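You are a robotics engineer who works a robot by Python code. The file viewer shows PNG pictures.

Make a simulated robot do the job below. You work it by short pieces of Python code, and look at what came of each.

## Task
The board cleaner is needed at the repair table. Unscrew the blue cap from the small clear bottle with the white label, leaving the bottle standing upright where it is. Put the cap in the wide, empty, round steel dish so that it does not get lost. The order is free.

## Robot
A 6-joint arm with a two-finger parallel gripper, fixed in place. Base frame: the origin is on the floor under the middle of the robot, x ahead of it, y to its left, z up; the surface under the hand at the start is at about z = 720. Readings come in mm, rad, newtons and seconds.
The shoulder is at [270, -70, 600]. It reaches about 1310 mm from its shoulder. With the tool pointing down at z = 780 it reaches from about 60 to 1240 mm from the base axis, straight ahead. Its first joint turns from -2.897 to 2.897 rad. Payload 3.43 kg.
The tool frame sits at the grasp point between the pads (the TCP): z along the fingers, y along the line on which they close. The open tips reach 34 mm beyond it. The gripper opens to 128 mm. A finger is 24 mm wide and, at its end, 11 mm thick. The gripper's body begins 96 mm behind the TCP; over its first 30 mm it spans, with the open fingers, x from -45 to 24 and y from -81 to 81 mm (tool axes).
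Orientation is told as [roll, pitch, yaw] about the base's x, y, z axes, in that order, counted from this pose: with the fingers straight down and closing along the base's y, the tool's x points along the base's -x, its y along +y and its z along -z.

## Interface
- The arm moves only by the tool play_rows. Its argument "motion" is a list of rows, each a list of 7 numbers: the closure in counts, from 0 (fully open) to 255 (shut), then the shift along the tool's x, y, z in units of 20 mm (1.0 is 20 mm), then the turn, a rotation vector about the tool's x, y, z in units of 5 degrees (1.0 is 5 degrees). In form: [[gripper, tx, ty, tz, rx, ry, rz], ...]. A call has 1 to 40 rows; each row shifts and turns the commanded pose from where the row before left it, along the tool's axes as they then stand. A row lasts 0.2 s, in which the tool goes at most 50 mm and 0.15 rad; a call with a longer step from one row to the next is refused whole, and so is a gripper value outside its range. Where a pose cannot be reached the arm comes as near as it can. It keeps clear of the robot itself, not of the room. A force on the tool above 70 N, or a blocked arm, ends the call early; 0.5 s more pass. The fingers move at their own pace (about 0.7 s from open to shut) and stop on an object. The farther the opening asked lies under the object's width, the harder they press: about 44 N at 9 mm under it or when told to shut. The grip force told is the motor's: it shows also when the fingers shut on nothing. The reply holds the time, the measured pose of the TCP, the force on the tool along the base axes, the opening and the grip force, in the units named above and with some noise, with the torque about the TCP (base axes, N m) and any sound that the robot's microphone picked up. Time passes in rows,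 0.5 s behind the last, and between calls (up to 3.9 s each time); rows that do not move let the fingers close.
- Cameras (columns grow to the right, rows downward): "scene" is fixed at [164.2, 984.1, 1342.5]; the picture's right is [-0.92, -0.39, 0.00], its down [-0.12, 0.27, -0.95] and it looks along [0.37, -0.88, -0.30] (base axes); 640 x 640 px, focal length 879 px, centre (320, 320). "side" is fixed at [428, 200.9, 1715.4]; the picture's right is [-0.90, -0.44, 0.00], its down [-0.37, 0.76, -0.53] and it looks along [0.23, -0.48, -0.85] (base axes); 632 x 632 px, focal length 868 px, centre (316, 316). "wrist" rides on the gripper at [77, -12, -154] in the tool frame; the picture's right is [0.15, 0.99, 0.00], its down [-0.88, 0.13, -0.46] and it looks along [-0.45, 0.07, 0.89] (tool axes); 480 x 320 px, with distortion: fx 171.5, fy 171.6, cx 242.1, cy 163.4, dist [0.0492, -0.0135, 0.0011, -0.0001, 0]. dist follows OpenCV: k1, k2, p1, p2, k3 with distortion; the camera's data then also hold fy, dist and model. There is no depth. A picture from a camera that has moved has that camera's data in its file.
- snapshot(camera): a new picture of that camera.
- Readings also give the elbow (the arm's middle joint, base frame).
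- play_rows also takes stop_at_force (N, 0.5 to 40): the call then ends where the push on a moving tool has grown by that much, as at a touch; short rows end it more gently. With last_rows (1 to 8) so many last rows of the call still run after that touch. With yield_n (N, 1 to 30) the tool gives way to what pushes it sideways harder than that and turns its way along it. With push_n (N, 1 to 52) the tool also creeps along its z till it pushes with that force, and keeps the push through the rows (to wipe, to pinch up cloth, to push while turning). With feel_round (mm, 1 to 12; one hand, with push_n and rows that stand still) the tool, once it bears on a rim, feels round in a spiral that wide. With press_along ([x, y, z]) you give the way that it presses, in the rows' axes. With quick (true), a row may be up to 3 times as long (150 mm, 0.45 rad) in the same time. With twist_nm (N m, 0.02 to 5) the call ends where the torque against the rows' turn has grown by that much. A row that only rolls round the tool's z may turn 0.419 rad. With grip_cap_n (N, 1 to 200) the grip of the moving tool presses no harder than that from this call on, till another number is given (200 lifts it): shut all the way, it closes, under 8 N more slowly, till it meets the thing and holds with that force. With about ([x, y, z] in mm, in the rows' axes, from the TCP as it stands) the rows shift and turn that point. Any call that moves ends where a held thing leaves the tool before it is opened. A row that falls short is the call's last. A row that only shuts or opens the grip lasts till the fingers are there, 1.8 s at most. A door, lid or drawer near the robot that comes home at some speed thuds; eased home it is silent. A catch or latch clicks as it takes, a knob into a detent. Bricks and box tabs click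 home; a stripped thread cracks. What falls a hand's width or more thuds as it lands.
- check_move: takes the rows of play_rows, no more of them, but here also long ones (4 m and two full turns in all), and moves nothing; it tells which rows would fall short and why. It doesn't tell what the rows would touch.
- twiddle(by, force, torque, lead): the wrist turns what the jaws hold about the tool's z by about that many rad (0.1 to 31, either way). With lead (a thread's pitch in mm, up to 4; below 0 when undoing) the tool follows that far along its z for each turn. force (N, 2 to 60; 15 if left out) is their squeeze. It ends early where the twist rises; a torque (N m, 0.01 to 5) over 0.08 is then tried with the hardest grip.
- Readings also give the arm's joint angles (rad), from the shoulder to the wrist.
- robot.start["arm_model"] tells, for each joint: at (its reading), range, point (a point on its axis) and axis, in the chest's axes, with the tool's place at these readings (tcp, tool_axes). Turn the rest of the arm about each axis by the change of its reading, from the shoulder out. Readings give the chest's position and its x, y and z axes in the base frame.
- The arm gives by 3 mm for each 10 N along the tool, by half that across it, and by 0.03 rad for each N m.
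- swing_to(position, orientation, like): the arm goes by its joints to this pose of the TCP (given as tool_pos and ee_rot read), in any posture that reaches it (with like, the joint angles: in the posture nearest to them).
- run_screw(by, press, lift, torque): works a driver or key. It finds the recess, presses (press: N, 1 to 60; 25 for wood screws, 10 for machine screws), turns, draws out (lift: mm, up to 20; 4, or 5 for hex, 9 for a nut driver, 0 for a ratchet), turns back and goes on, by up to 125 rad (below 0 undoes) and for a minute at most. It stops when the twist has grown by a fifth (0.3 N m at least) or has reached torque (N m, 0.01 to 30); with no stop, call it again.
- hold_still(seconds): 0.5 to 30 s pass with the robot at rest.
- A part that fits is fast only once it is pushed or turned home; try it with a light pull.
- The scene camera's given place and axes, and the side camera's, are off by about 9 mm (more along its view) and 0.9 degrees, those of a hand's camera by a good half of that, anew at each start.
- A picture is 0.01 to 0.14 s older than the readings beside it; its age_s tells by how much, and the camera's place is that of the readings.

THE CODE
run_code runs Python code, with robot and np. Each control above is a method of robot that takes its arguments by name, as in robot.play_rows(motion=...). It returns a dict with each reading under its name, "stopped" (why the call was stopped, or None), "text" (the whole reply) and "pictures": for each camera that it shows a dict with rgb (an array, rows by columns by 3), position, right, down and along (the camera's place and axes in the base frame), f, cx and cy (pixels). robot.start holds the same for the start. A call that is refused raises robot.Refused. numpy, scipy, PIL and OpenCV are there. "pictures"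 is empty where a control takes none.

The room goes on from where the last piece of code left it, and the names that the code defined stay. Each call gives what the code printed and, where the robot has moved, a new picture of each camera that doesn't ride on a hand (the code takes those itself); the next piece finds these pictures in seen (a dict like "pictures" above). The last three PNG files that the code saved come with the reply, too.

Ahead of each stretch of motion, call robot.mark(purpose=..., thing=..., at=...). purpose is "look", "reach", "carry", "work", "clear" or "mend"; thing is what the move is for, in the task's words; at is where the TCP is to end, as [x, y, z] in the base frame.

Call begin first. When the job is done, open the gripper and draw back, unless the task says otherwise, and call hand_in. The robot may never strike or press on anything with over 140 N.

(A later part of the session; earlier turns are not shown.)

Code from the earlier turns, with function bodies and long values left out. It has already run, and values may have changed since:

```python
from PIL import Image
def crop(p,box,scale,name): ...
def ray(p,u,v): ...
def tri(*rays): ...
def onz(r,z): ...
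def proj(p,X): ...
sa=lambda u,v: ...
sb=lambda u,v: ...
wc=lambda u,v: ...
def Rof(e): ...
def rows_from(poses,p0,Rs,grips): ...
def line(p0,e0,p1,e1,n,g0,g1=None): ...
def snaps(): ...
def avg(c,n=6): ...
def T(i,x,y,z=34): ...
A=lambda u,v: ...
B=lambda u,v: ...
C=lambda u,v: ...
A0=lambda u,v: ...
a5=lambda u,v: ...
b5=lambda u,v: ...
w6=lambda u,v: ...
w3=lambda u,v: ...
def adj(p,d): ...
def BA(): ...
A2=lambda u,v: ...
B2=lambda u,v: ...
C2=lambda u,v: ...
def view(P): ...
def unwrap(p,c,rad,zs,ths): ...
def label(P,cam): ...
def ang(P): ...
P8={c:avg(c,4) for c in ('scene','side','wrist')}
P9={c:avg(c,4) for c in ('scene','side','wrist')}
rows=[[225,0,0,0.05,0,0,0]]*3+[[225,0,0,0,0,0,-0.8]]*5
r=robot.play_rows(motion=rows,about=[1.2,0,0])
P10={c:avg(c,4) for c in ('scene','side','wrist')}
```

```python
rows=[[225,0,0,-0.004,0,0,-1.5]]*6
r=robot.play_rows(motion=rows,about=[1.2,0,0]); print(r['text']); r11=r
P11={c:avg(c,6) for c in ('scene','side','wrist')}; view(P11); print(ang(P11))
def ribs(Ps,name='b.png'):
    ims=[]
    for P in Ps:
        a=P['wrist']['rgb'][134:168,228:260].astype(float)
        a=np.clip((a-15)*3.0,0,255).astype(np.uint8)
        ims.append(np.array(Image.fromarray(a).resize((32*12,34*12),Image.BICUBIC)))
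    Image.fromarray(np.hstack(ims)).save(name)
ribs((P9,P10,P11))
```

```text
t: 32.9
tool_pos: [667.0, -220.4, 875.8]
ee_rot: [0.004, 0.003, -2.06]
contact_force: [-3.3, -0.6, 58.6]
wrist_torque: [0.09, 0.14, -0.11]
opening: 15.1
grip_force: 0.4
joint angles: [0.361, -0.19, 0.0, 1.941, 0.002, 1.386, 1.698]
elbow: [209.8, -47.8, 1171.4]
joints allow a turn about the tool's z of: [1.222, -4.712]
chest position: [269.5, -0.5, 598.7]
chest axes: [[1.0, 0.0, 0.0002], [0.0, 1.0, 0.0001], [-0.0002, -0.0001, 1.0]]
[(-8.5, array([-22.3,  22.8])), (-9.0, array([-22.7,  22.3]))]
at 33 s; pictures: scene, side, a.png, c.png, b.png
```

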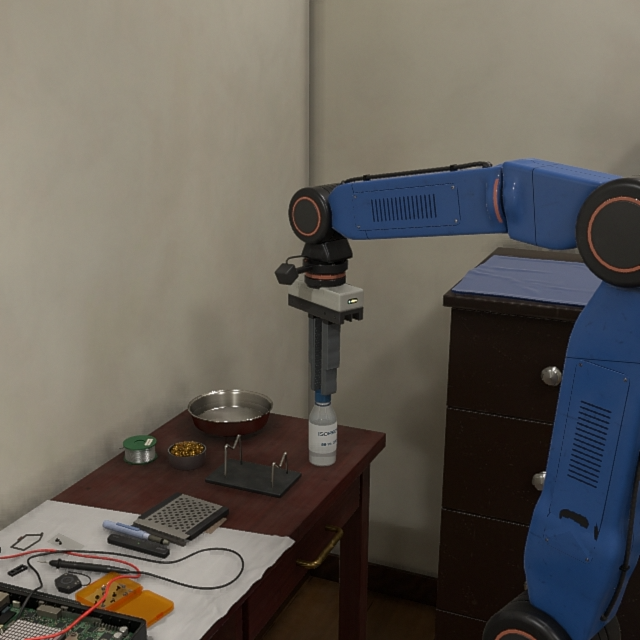

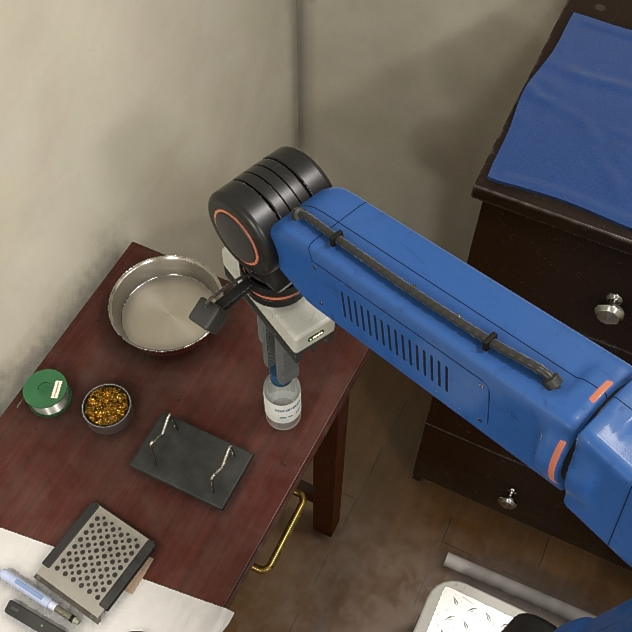

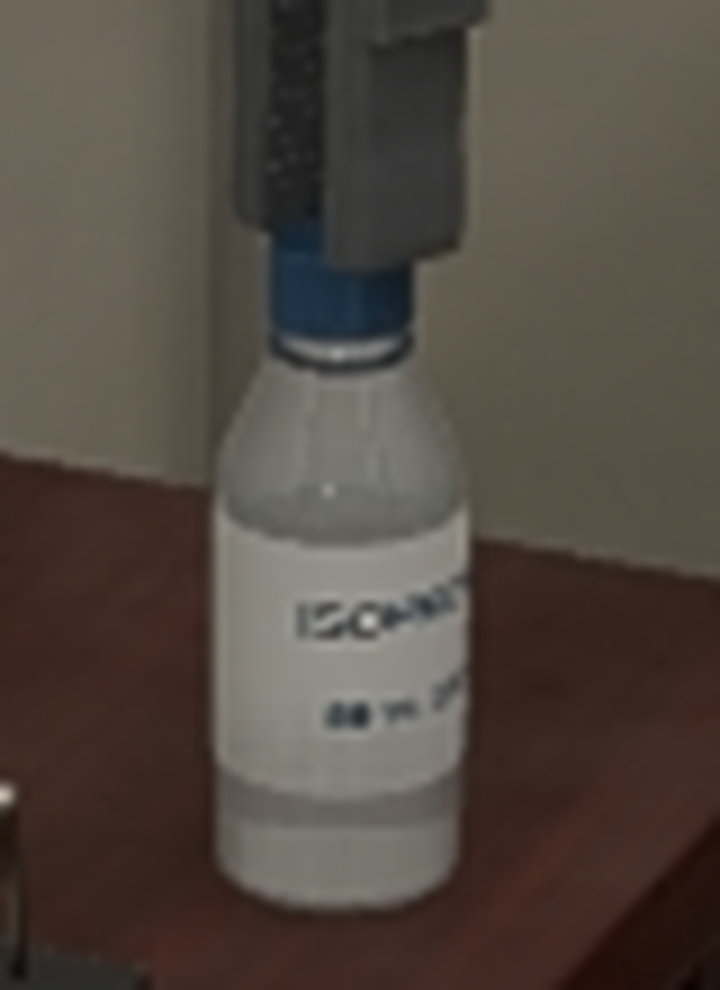

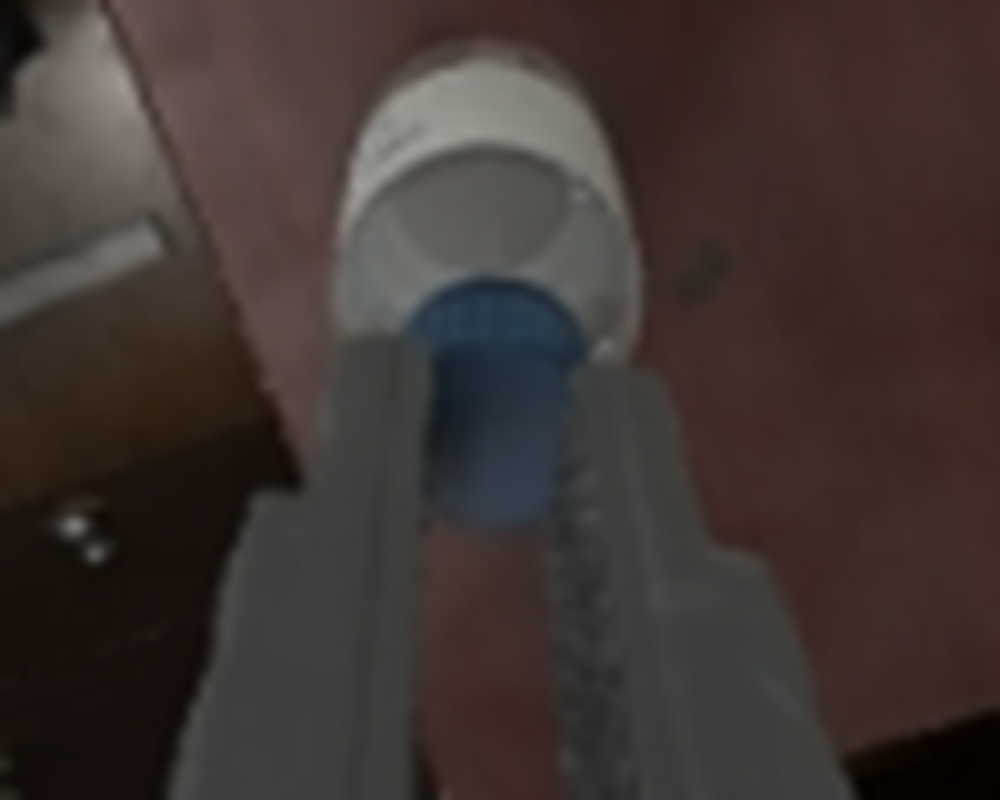

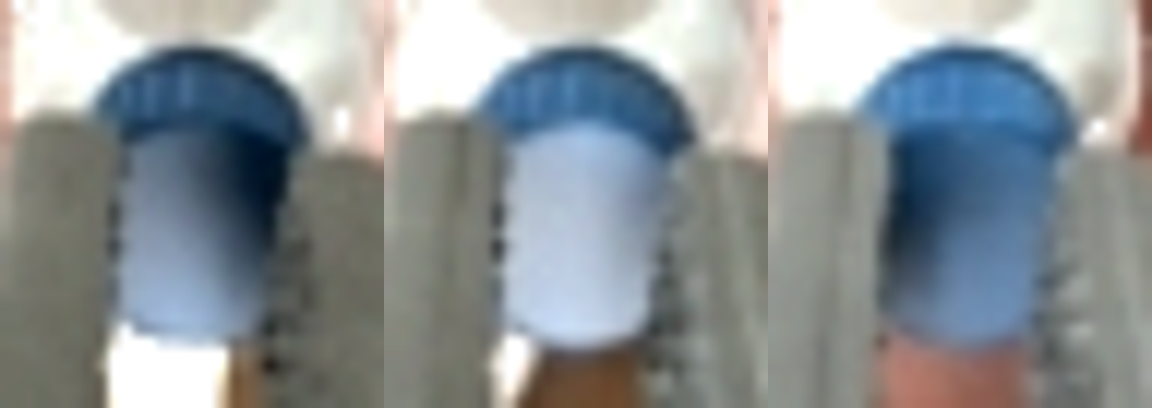

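```python
robot.mark(purpose='reach',thing='loosened blue cap',at=[667.8,-218.8,863.5])
r=robot.play_rows(motion=[[225,0,0,-a/20,0,0,0] for a in (4,7,7,4)]); print(r['tool_pos'],r['ee_rot'],r['contact_force'])
if abs(r['contact_force'][2])<2.5:
    p=np.array(r['tool_pos']); e=np.array(r['ee_rot']); q=np.array([668.2,-218.8,863.2]); e1=np.array([0,0,-3.15])
    ua=[.08,.2,.33,.46,.59,.72,.85,.95,1]; uz=[0,0,0,0.05,0.2,.45,.7,.9,1]
    ps=[(np.array([*(p+(q-p)*a)[:2],(p+(q-p)*z)[2]]),Rof(e+(e1-e)*a)) for a,z in zip(ua,uz)]
    r=robot.play_rows(motion=rows_from(ps,p,Rof(e),[180]*9)); print(r['text'])
r12=r
P12={c:avg(c,4) for c in ('scene','side','wrist')}; view(P12); print(ang(P12))
```

```text
[667.8, -220.6, 876.8] [-0.003, 0.0, -2.056] [-0.3, 0.2, 5.8]
[(-8.0, array([-22.4,  22.4])), (-8.5, array([-22.8,  22.2]))]
at 34 s; pictures: scene, side, a.png, b.png, c.png
```

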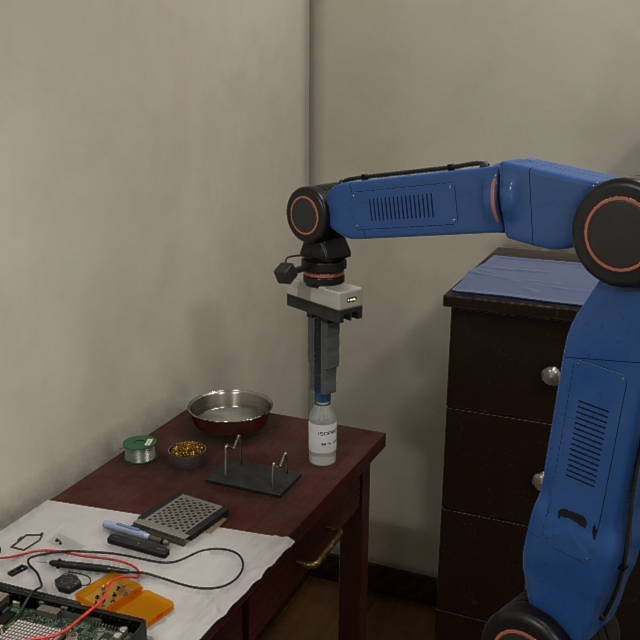

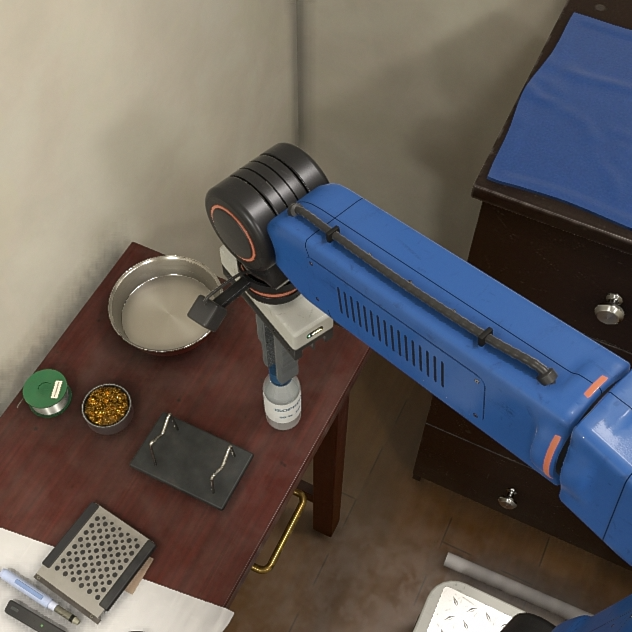

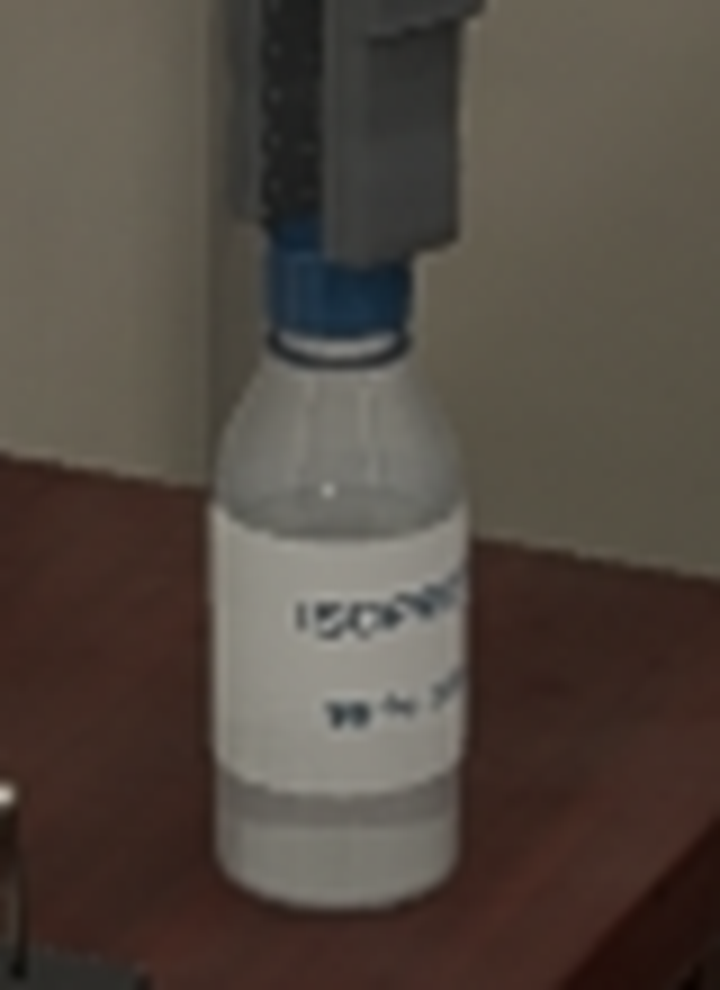

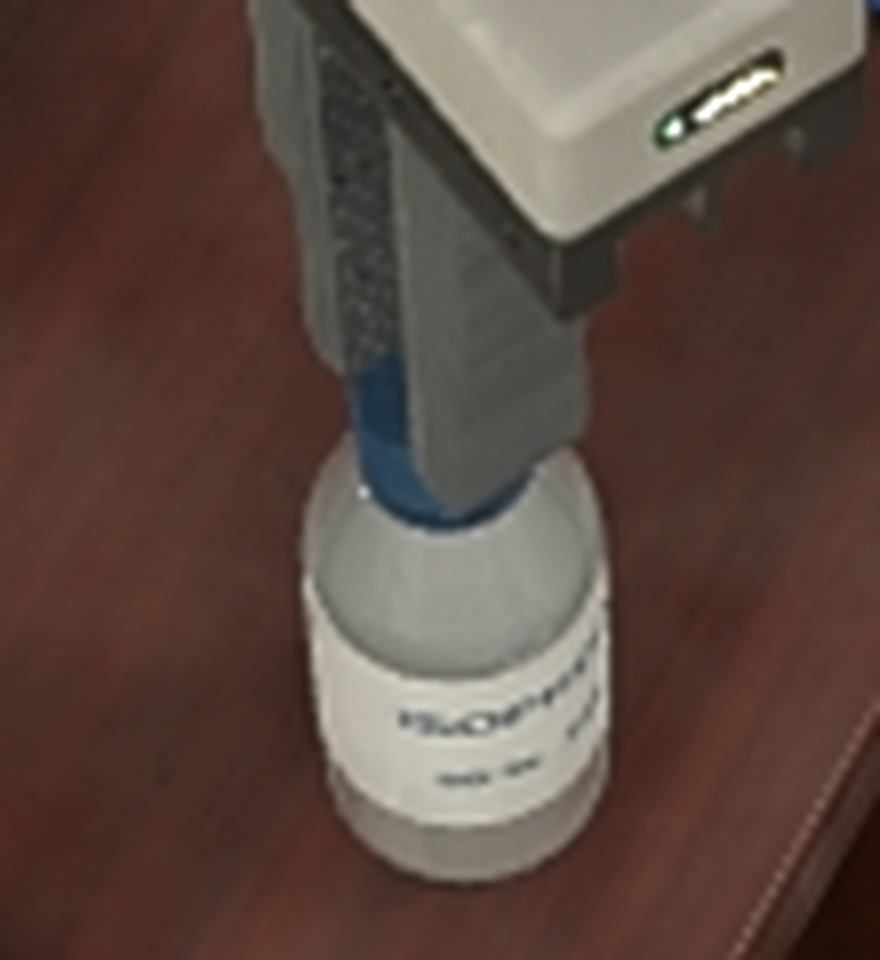

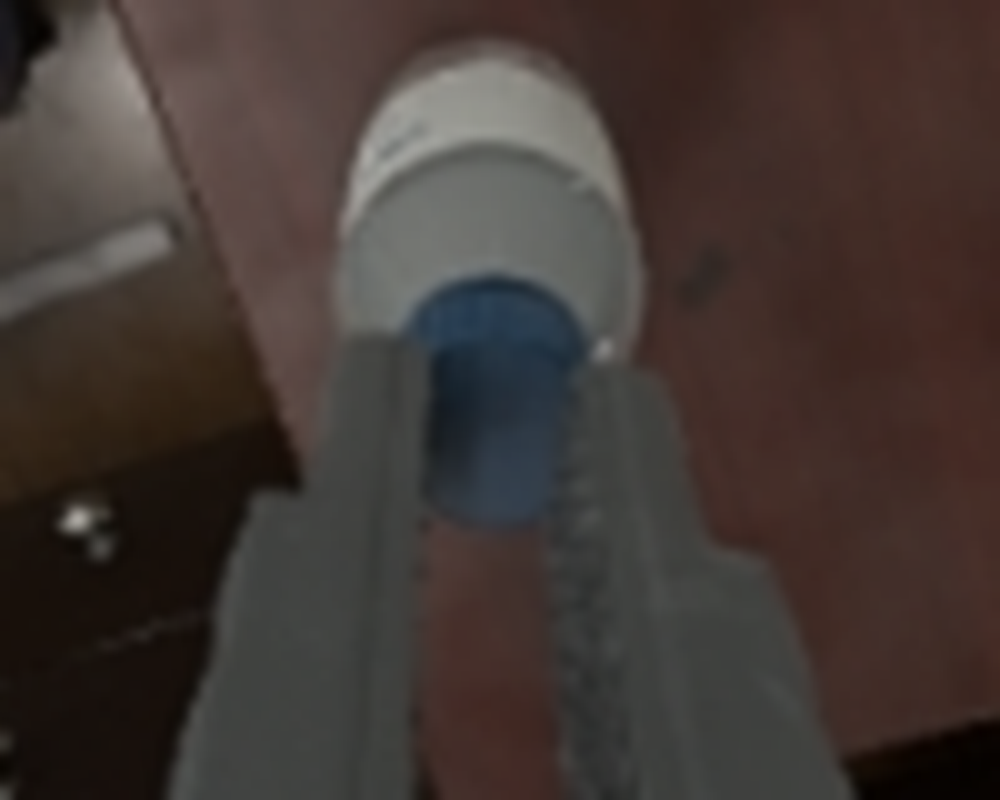

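```python
p=np.array(r12['tool_pos'])-[0,0,2]; e=np.array(r12['ee_rot']); q=np.array([668.2,-219.0]); e1=np.array([0,0,-3.15])
ua=[0,0,.04,.14,.27,.40,.53,.66,.79,.9,.97,1]; zs=[877.5,880,880.5,880.5,880.5,880.5,880,877.5,873,868,864.5,863.2]
gs=[225,225,225]+[180]*9
ps=[(np.array([*(p[:2]+(q-p[:2])*a),z]),Rof(e+(e1-e)*a)) for a,z in zip(ua,zs)]
r=robot.play_rows(motion=rows_from(ps,p,Rof(e),gs)); print(r['text'])
r13=r
P13={c:avg(c,4) for c in ('scene','side','wrist')}; view(P13); print(ang(P13))
```

```text
t: 36.9
tool_pos: [668.9, -217.4, 863.1]
ee_rot: [0.006, -0.002, 3.132]
contact_force: [0.3, 0.3, 1.0]
wrist_torque: [-0.01, -0.01, 0.03]
opening: 37.2
grip_force: 0.1
joint angles: [0.351, -0.188, 0.0, 1.963, -0.007, 1.363, 2.803]
elbow: [210.1, -47.8, 1170.5]
joints allow a turn about the tool's z of: [0.175, -5.76]
chest position: [269.8, -0.2, 598.7]
chest axes: [[1.0, 0.0, -0.0013], [0.0, 1.0, 0.0009], [0.0013, -0.0009, 1.0]]
[(-8.0, array([-22.3,  22.7])), (-8.5, array([-22.7,  22.3]))]
at 37 s; pictures: scene, side, a.png, b.png, c.png
```

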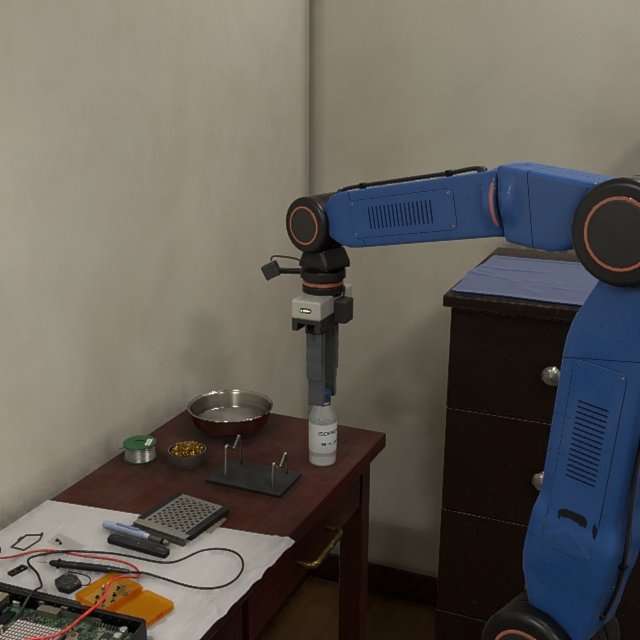

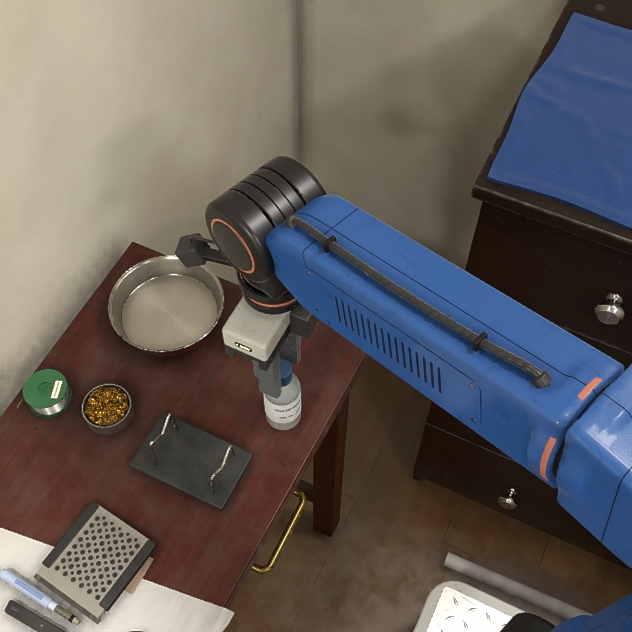

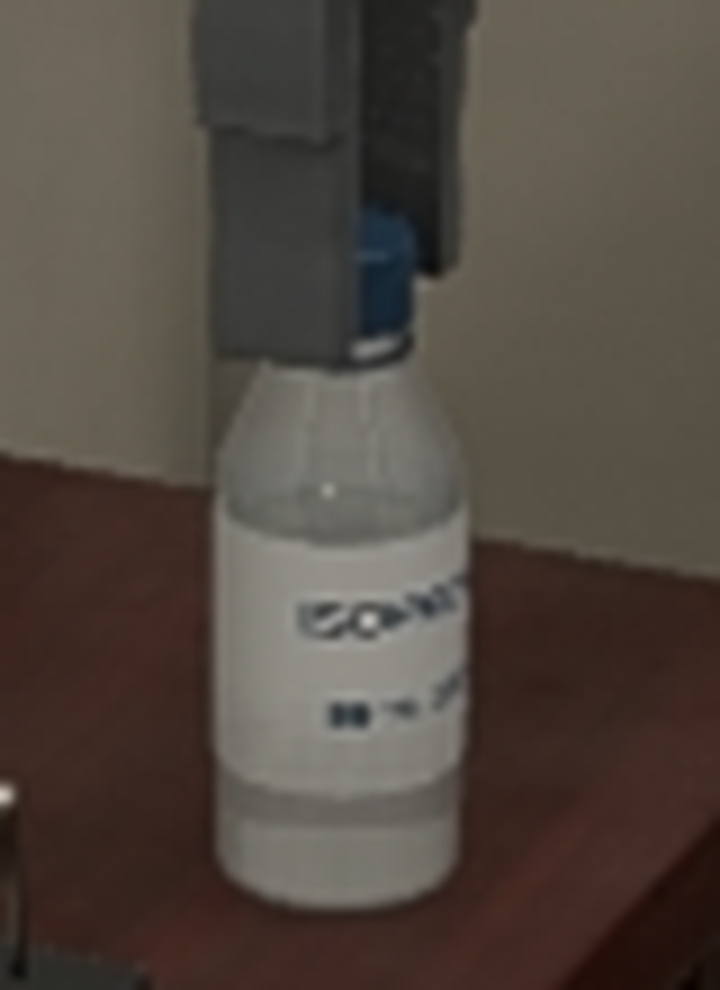

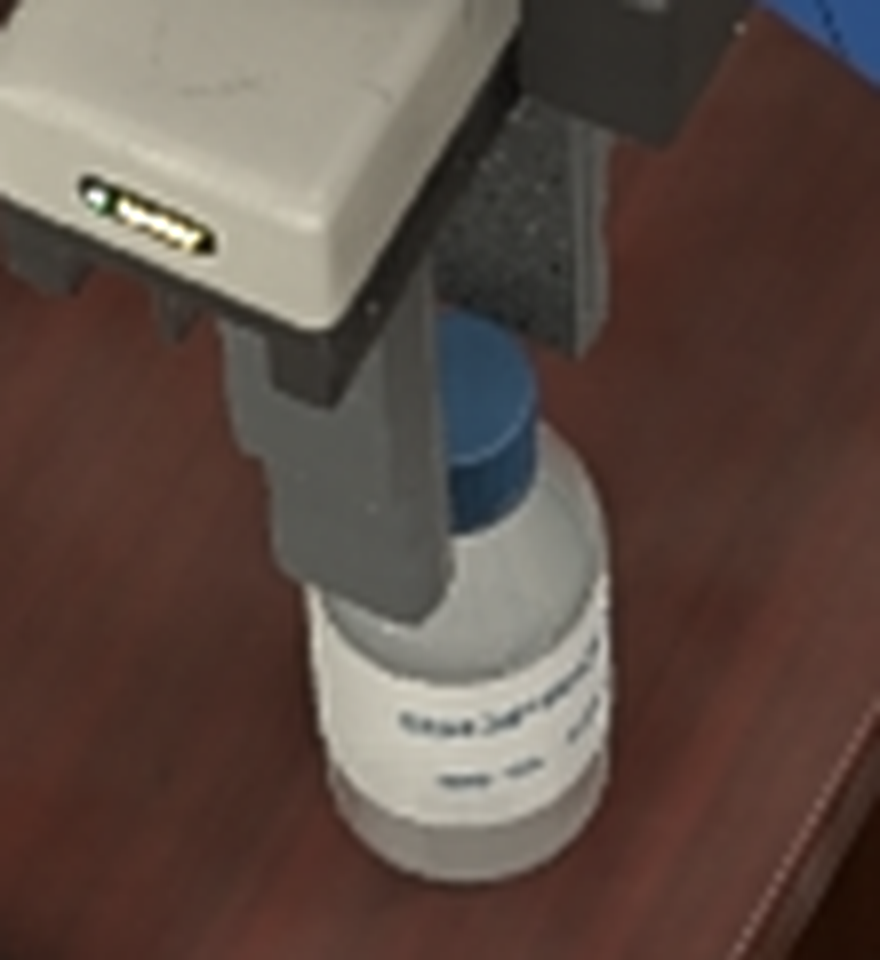

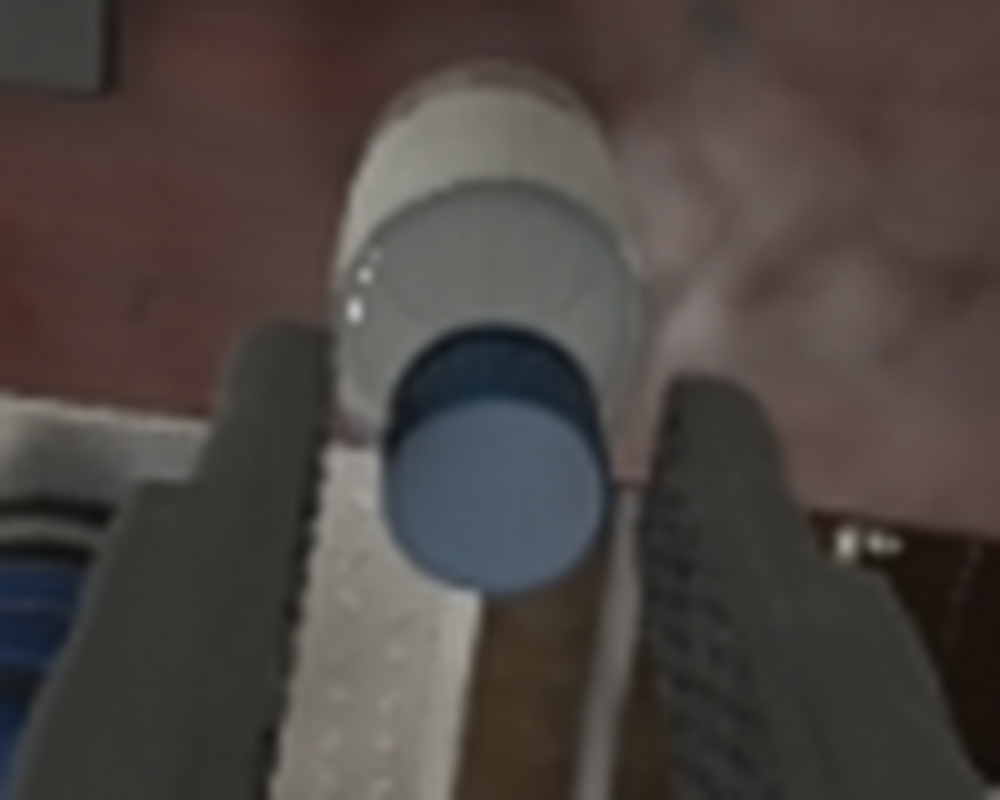

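```python
r=robot.play_rows(motion=[[190,-0.025,0.02,0,0,0,0],[203,-0.02,0.02,0,0,0,0],[255,0,0,0,0,0,0]]); print(r['tool_pos'],r['contact_force'],r['opening'])
robot.mark(purpose='work',thing='blue cap of the small clear bottle',at=[668,-218.5,866])
rows=[[255,0,0,0,0,0,0]]*4+[[255,0,0,0,0,0,-a] for a in (1,2,3,3,3,3,3,2)]
r=robot.play_rows(motion=rows,push_n=22); print(r['text']); r14=r
P14={c:avg(c,4) for c in ('scene','side','wrist')}; view(P14); print(ang(P14))
```

```text
[667.1, -219.9, 862.2] [0.0, -1.1, 0.1] 24.3
t: 40.9
tool_pos: [666.8, -219.9, 862.5]
ee_rot: [0.005, -0.003, -1.402]
contact_force: [0.7, 0.9, 23.4]
wrist_torque: [0.11, -0.02, -0.06]
opening: 24.3
grip_force: 43.7
joint angles: [0.36, -0.19, 0.0, 1.965, 0.002, 1.361, 1.044]
elbow: [212.6, -47.6, 1169.8]
joints allow a turn about the tool's z of: [1.92, -4.014]
chest position: [269.5, -0.1, 599.0]
chest axes: [[1.0, 0.0, -0.0007], [0.0, 1.0, 0.0006], [0.0007, -0.0006, 1.0]]
[(-7.0, array([-22.1,  22.9])), (-7.5, array([-22.5,  22.5]))]
at 41 s; pictures: scene, side, a.png, b.png, c.png
```

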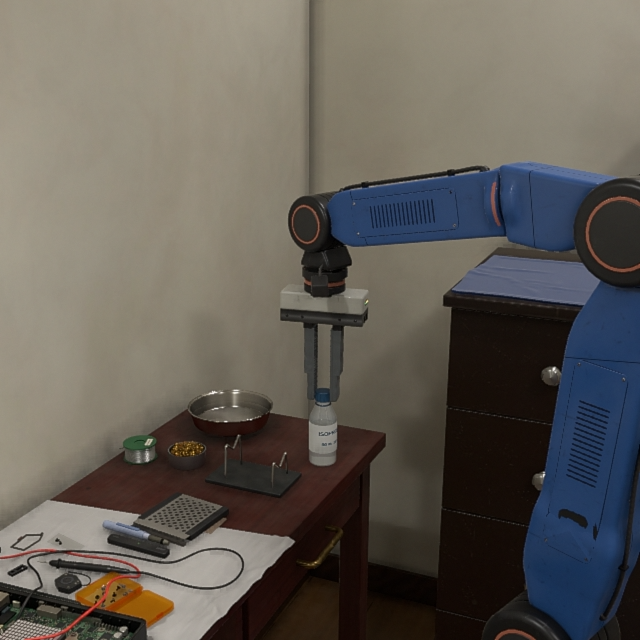

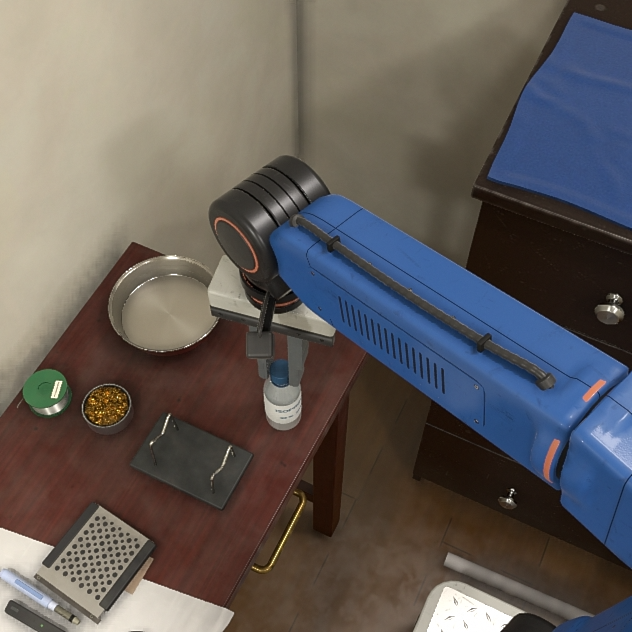

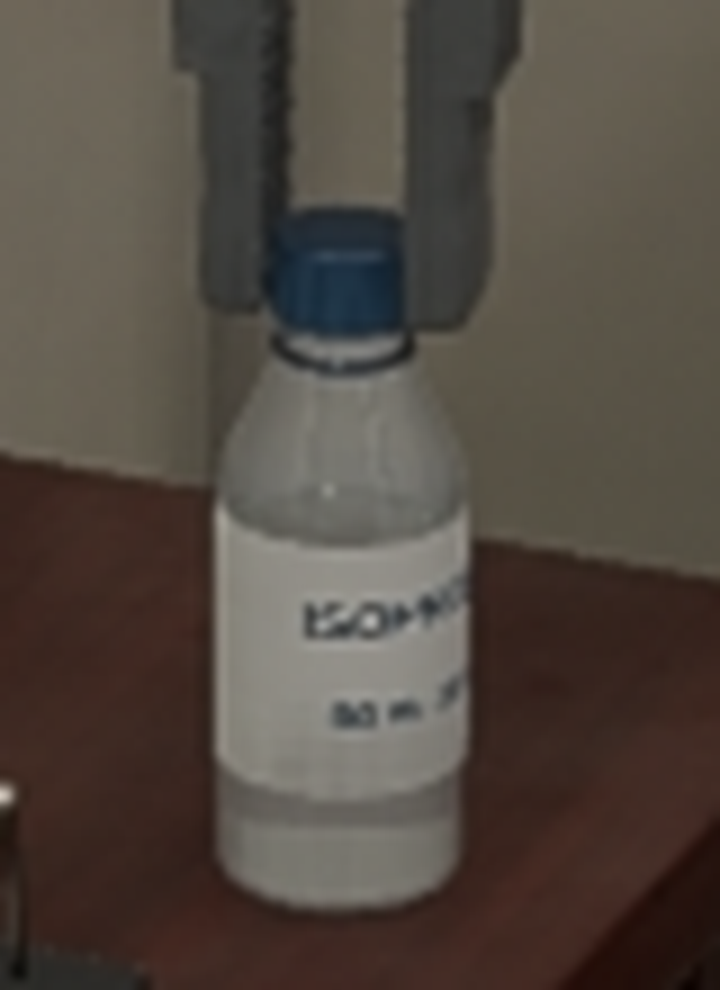

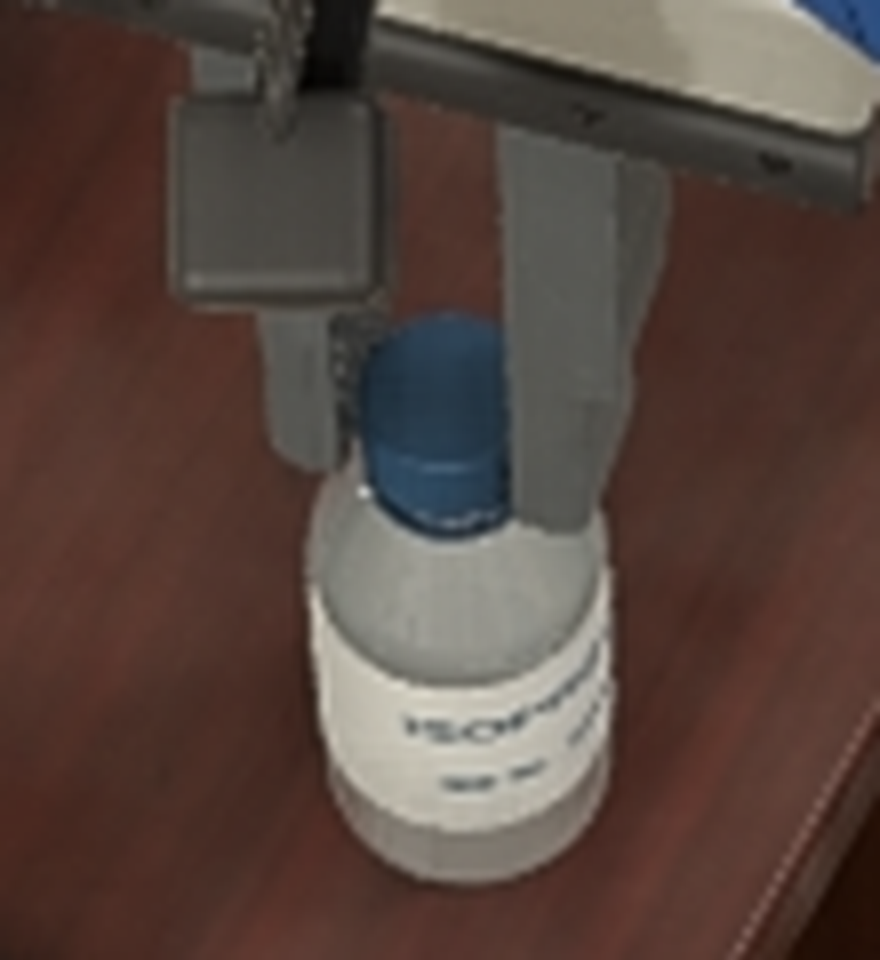

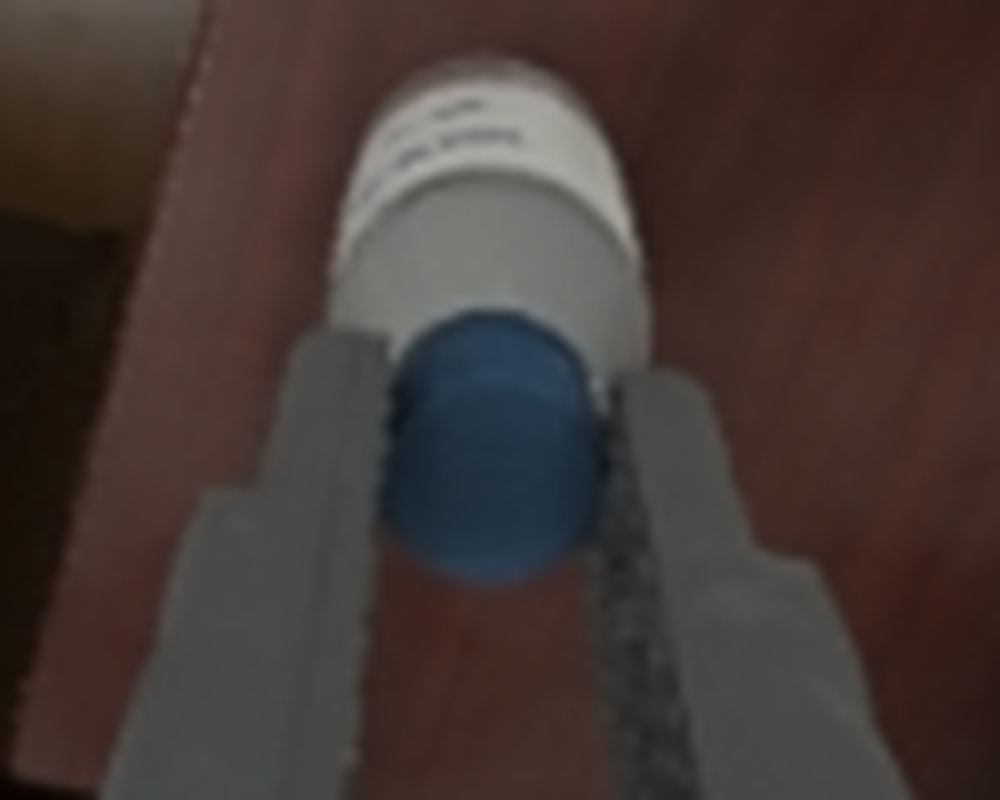

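```python
rows=[[255,0,0,0,0,0,-a] for a in [1.5,3]+[3.5]*10+[3,1.5]]
r=robot.play_rows(motion=rows,push_n=15); print(r['text']); r15=r
P15={c:avg(c,4) for c in ('scene','side','wrist')}; view(P15); print(ang(P15))
```

```text
t: 44.4
tool_pos: [666.7, -218.5, 865.0]
ee_rot: [-0.003, 0.006, 2.431]
contact_force: [-0.8, -0.1, 15.2]
wrist_torque: [-0.04, 0.08, -0.02]
opening: 24.3
grip_force: 44.0
joint angles: [0.358, -0.194, 0.0, 1.963, 0.0, 1.363, -2.789]
elbow: [211.6, -46.6, 1167.5]
joints allow a turn about the tool's z of: [5.76, -0.175]
chest position: [269.6, -0.1, 598.9]
chest axes: [[1.0, 0.0, -0.0009], [0.0, 1.0, 0.0007], [0.0009, -0.0007, 1.0]]
[(-5.5, array([-22.1,  22.9])), (-6.5, array([-22.4,  22.4]))]
at 44 s; pictures: scene, side, a.png, b.png, c.png
```

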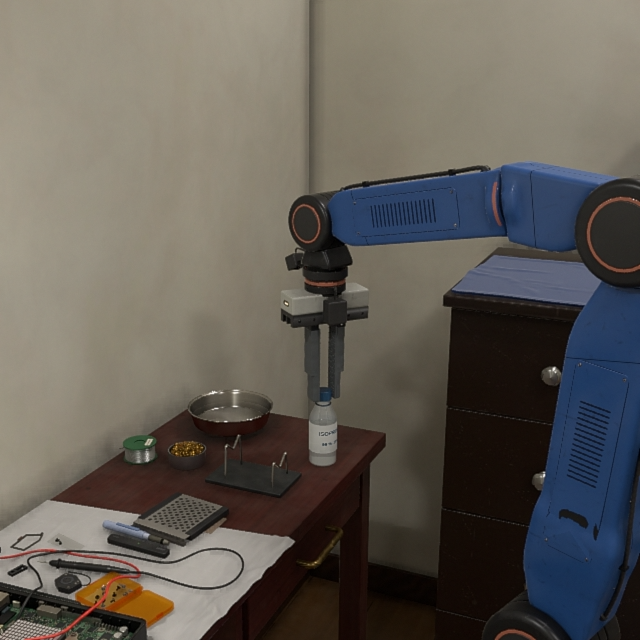

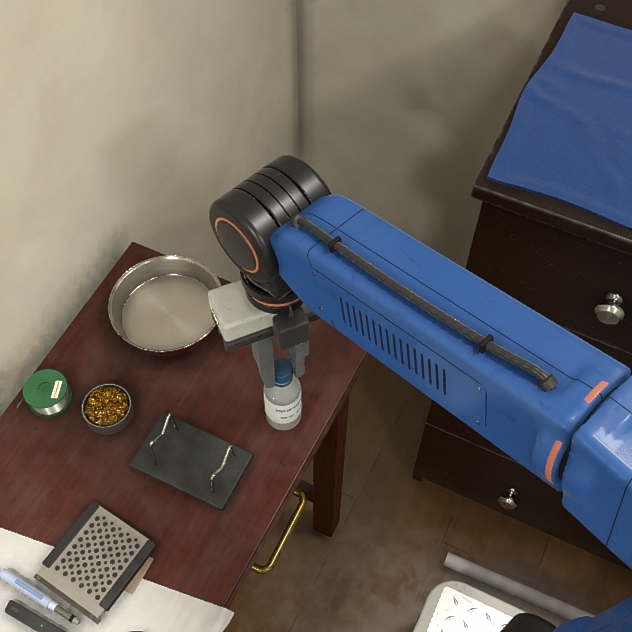

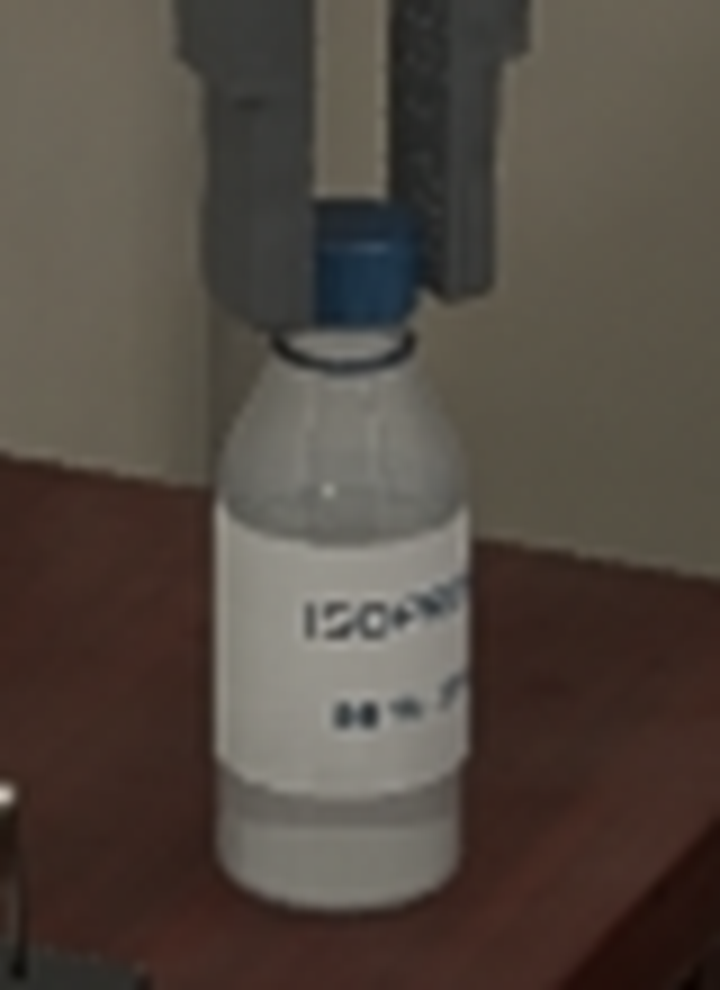

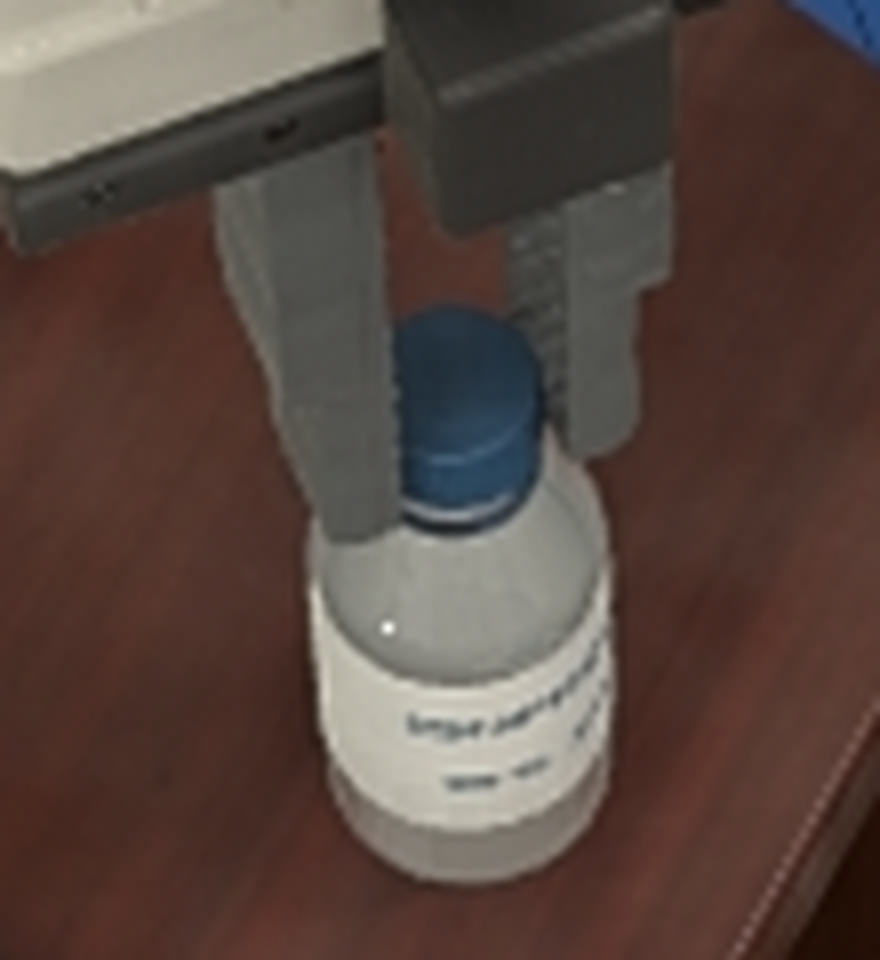

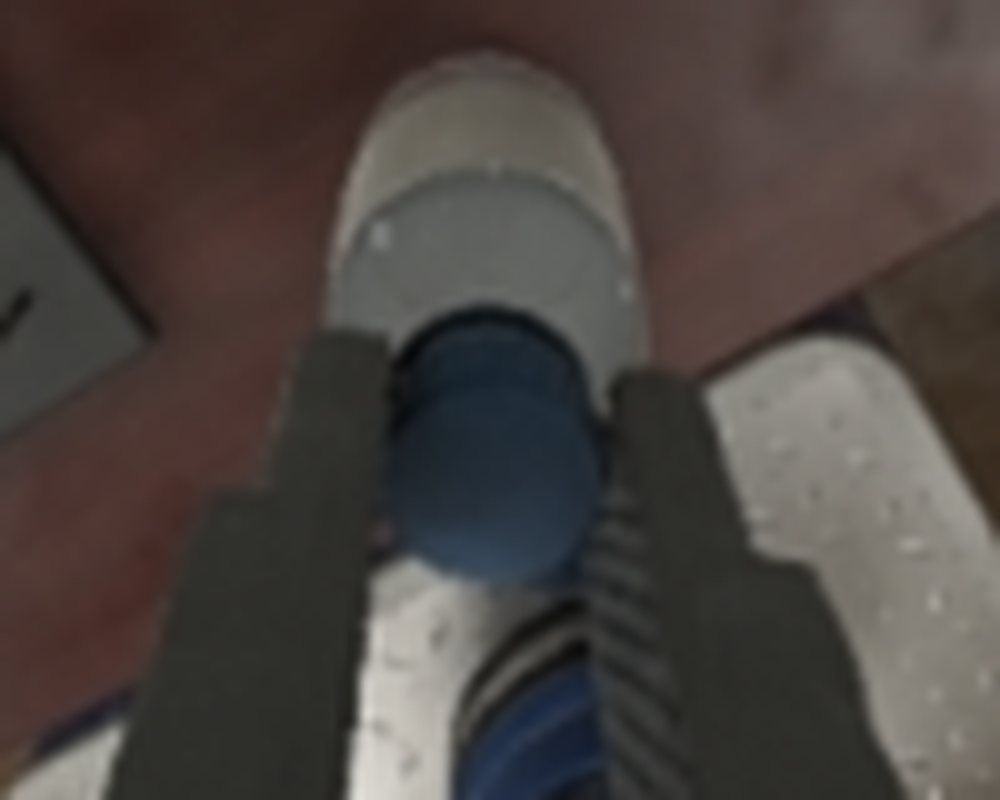

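```python
robot.mark(purpose='work',thing='blue cap of the small clear bottle',at=[667,-218.5,869])
rows=[[255,0,0,-a/20,0,0,0] for a in (2.5,3,2.5,2)]+[[255,0,0,0,0,0,0]]*3
r=robot.play_rows(motion=rows); print(r['text']); r16=r
P16={c:avg(c,4) for c in ('scene','side','wrist')}; view(P16); print(ang(P16))
```

```text
t: 45.9
tool_pos: [667.5, -219.6, 867.1]
ee_rot: [-0.003, 0.005, 2.431]
contact_force: [0.2, 1.1, 0.0]
mean force: [-0.07, -0.09, -0.07]
wrist_torque: [0.0, -0.01, 0.03]
opening: 24.3
grip_force: 43.8
joint angles: [0.358, -0.194, 0.0, 1.957, 0.0, 1.374, -2.791]
elbow: [211.6, -46.6, 1167.5]
joints allow a turn about the tool's z of: [5.76, -0.175]
chest position: [269.8, -0.2, 598.7]
chest axes: [[1.0, 0.0, -0.0013], [0.0, 1.0, 0.0009], [0.0013, -0.0009, 1.0]]
[(-5.5, array([-22. ,  22.9])), (-6.5, array([-22.5,  22.5]))]
at 46 s; pictures: scene, side, a.png, b.png, c.png
```

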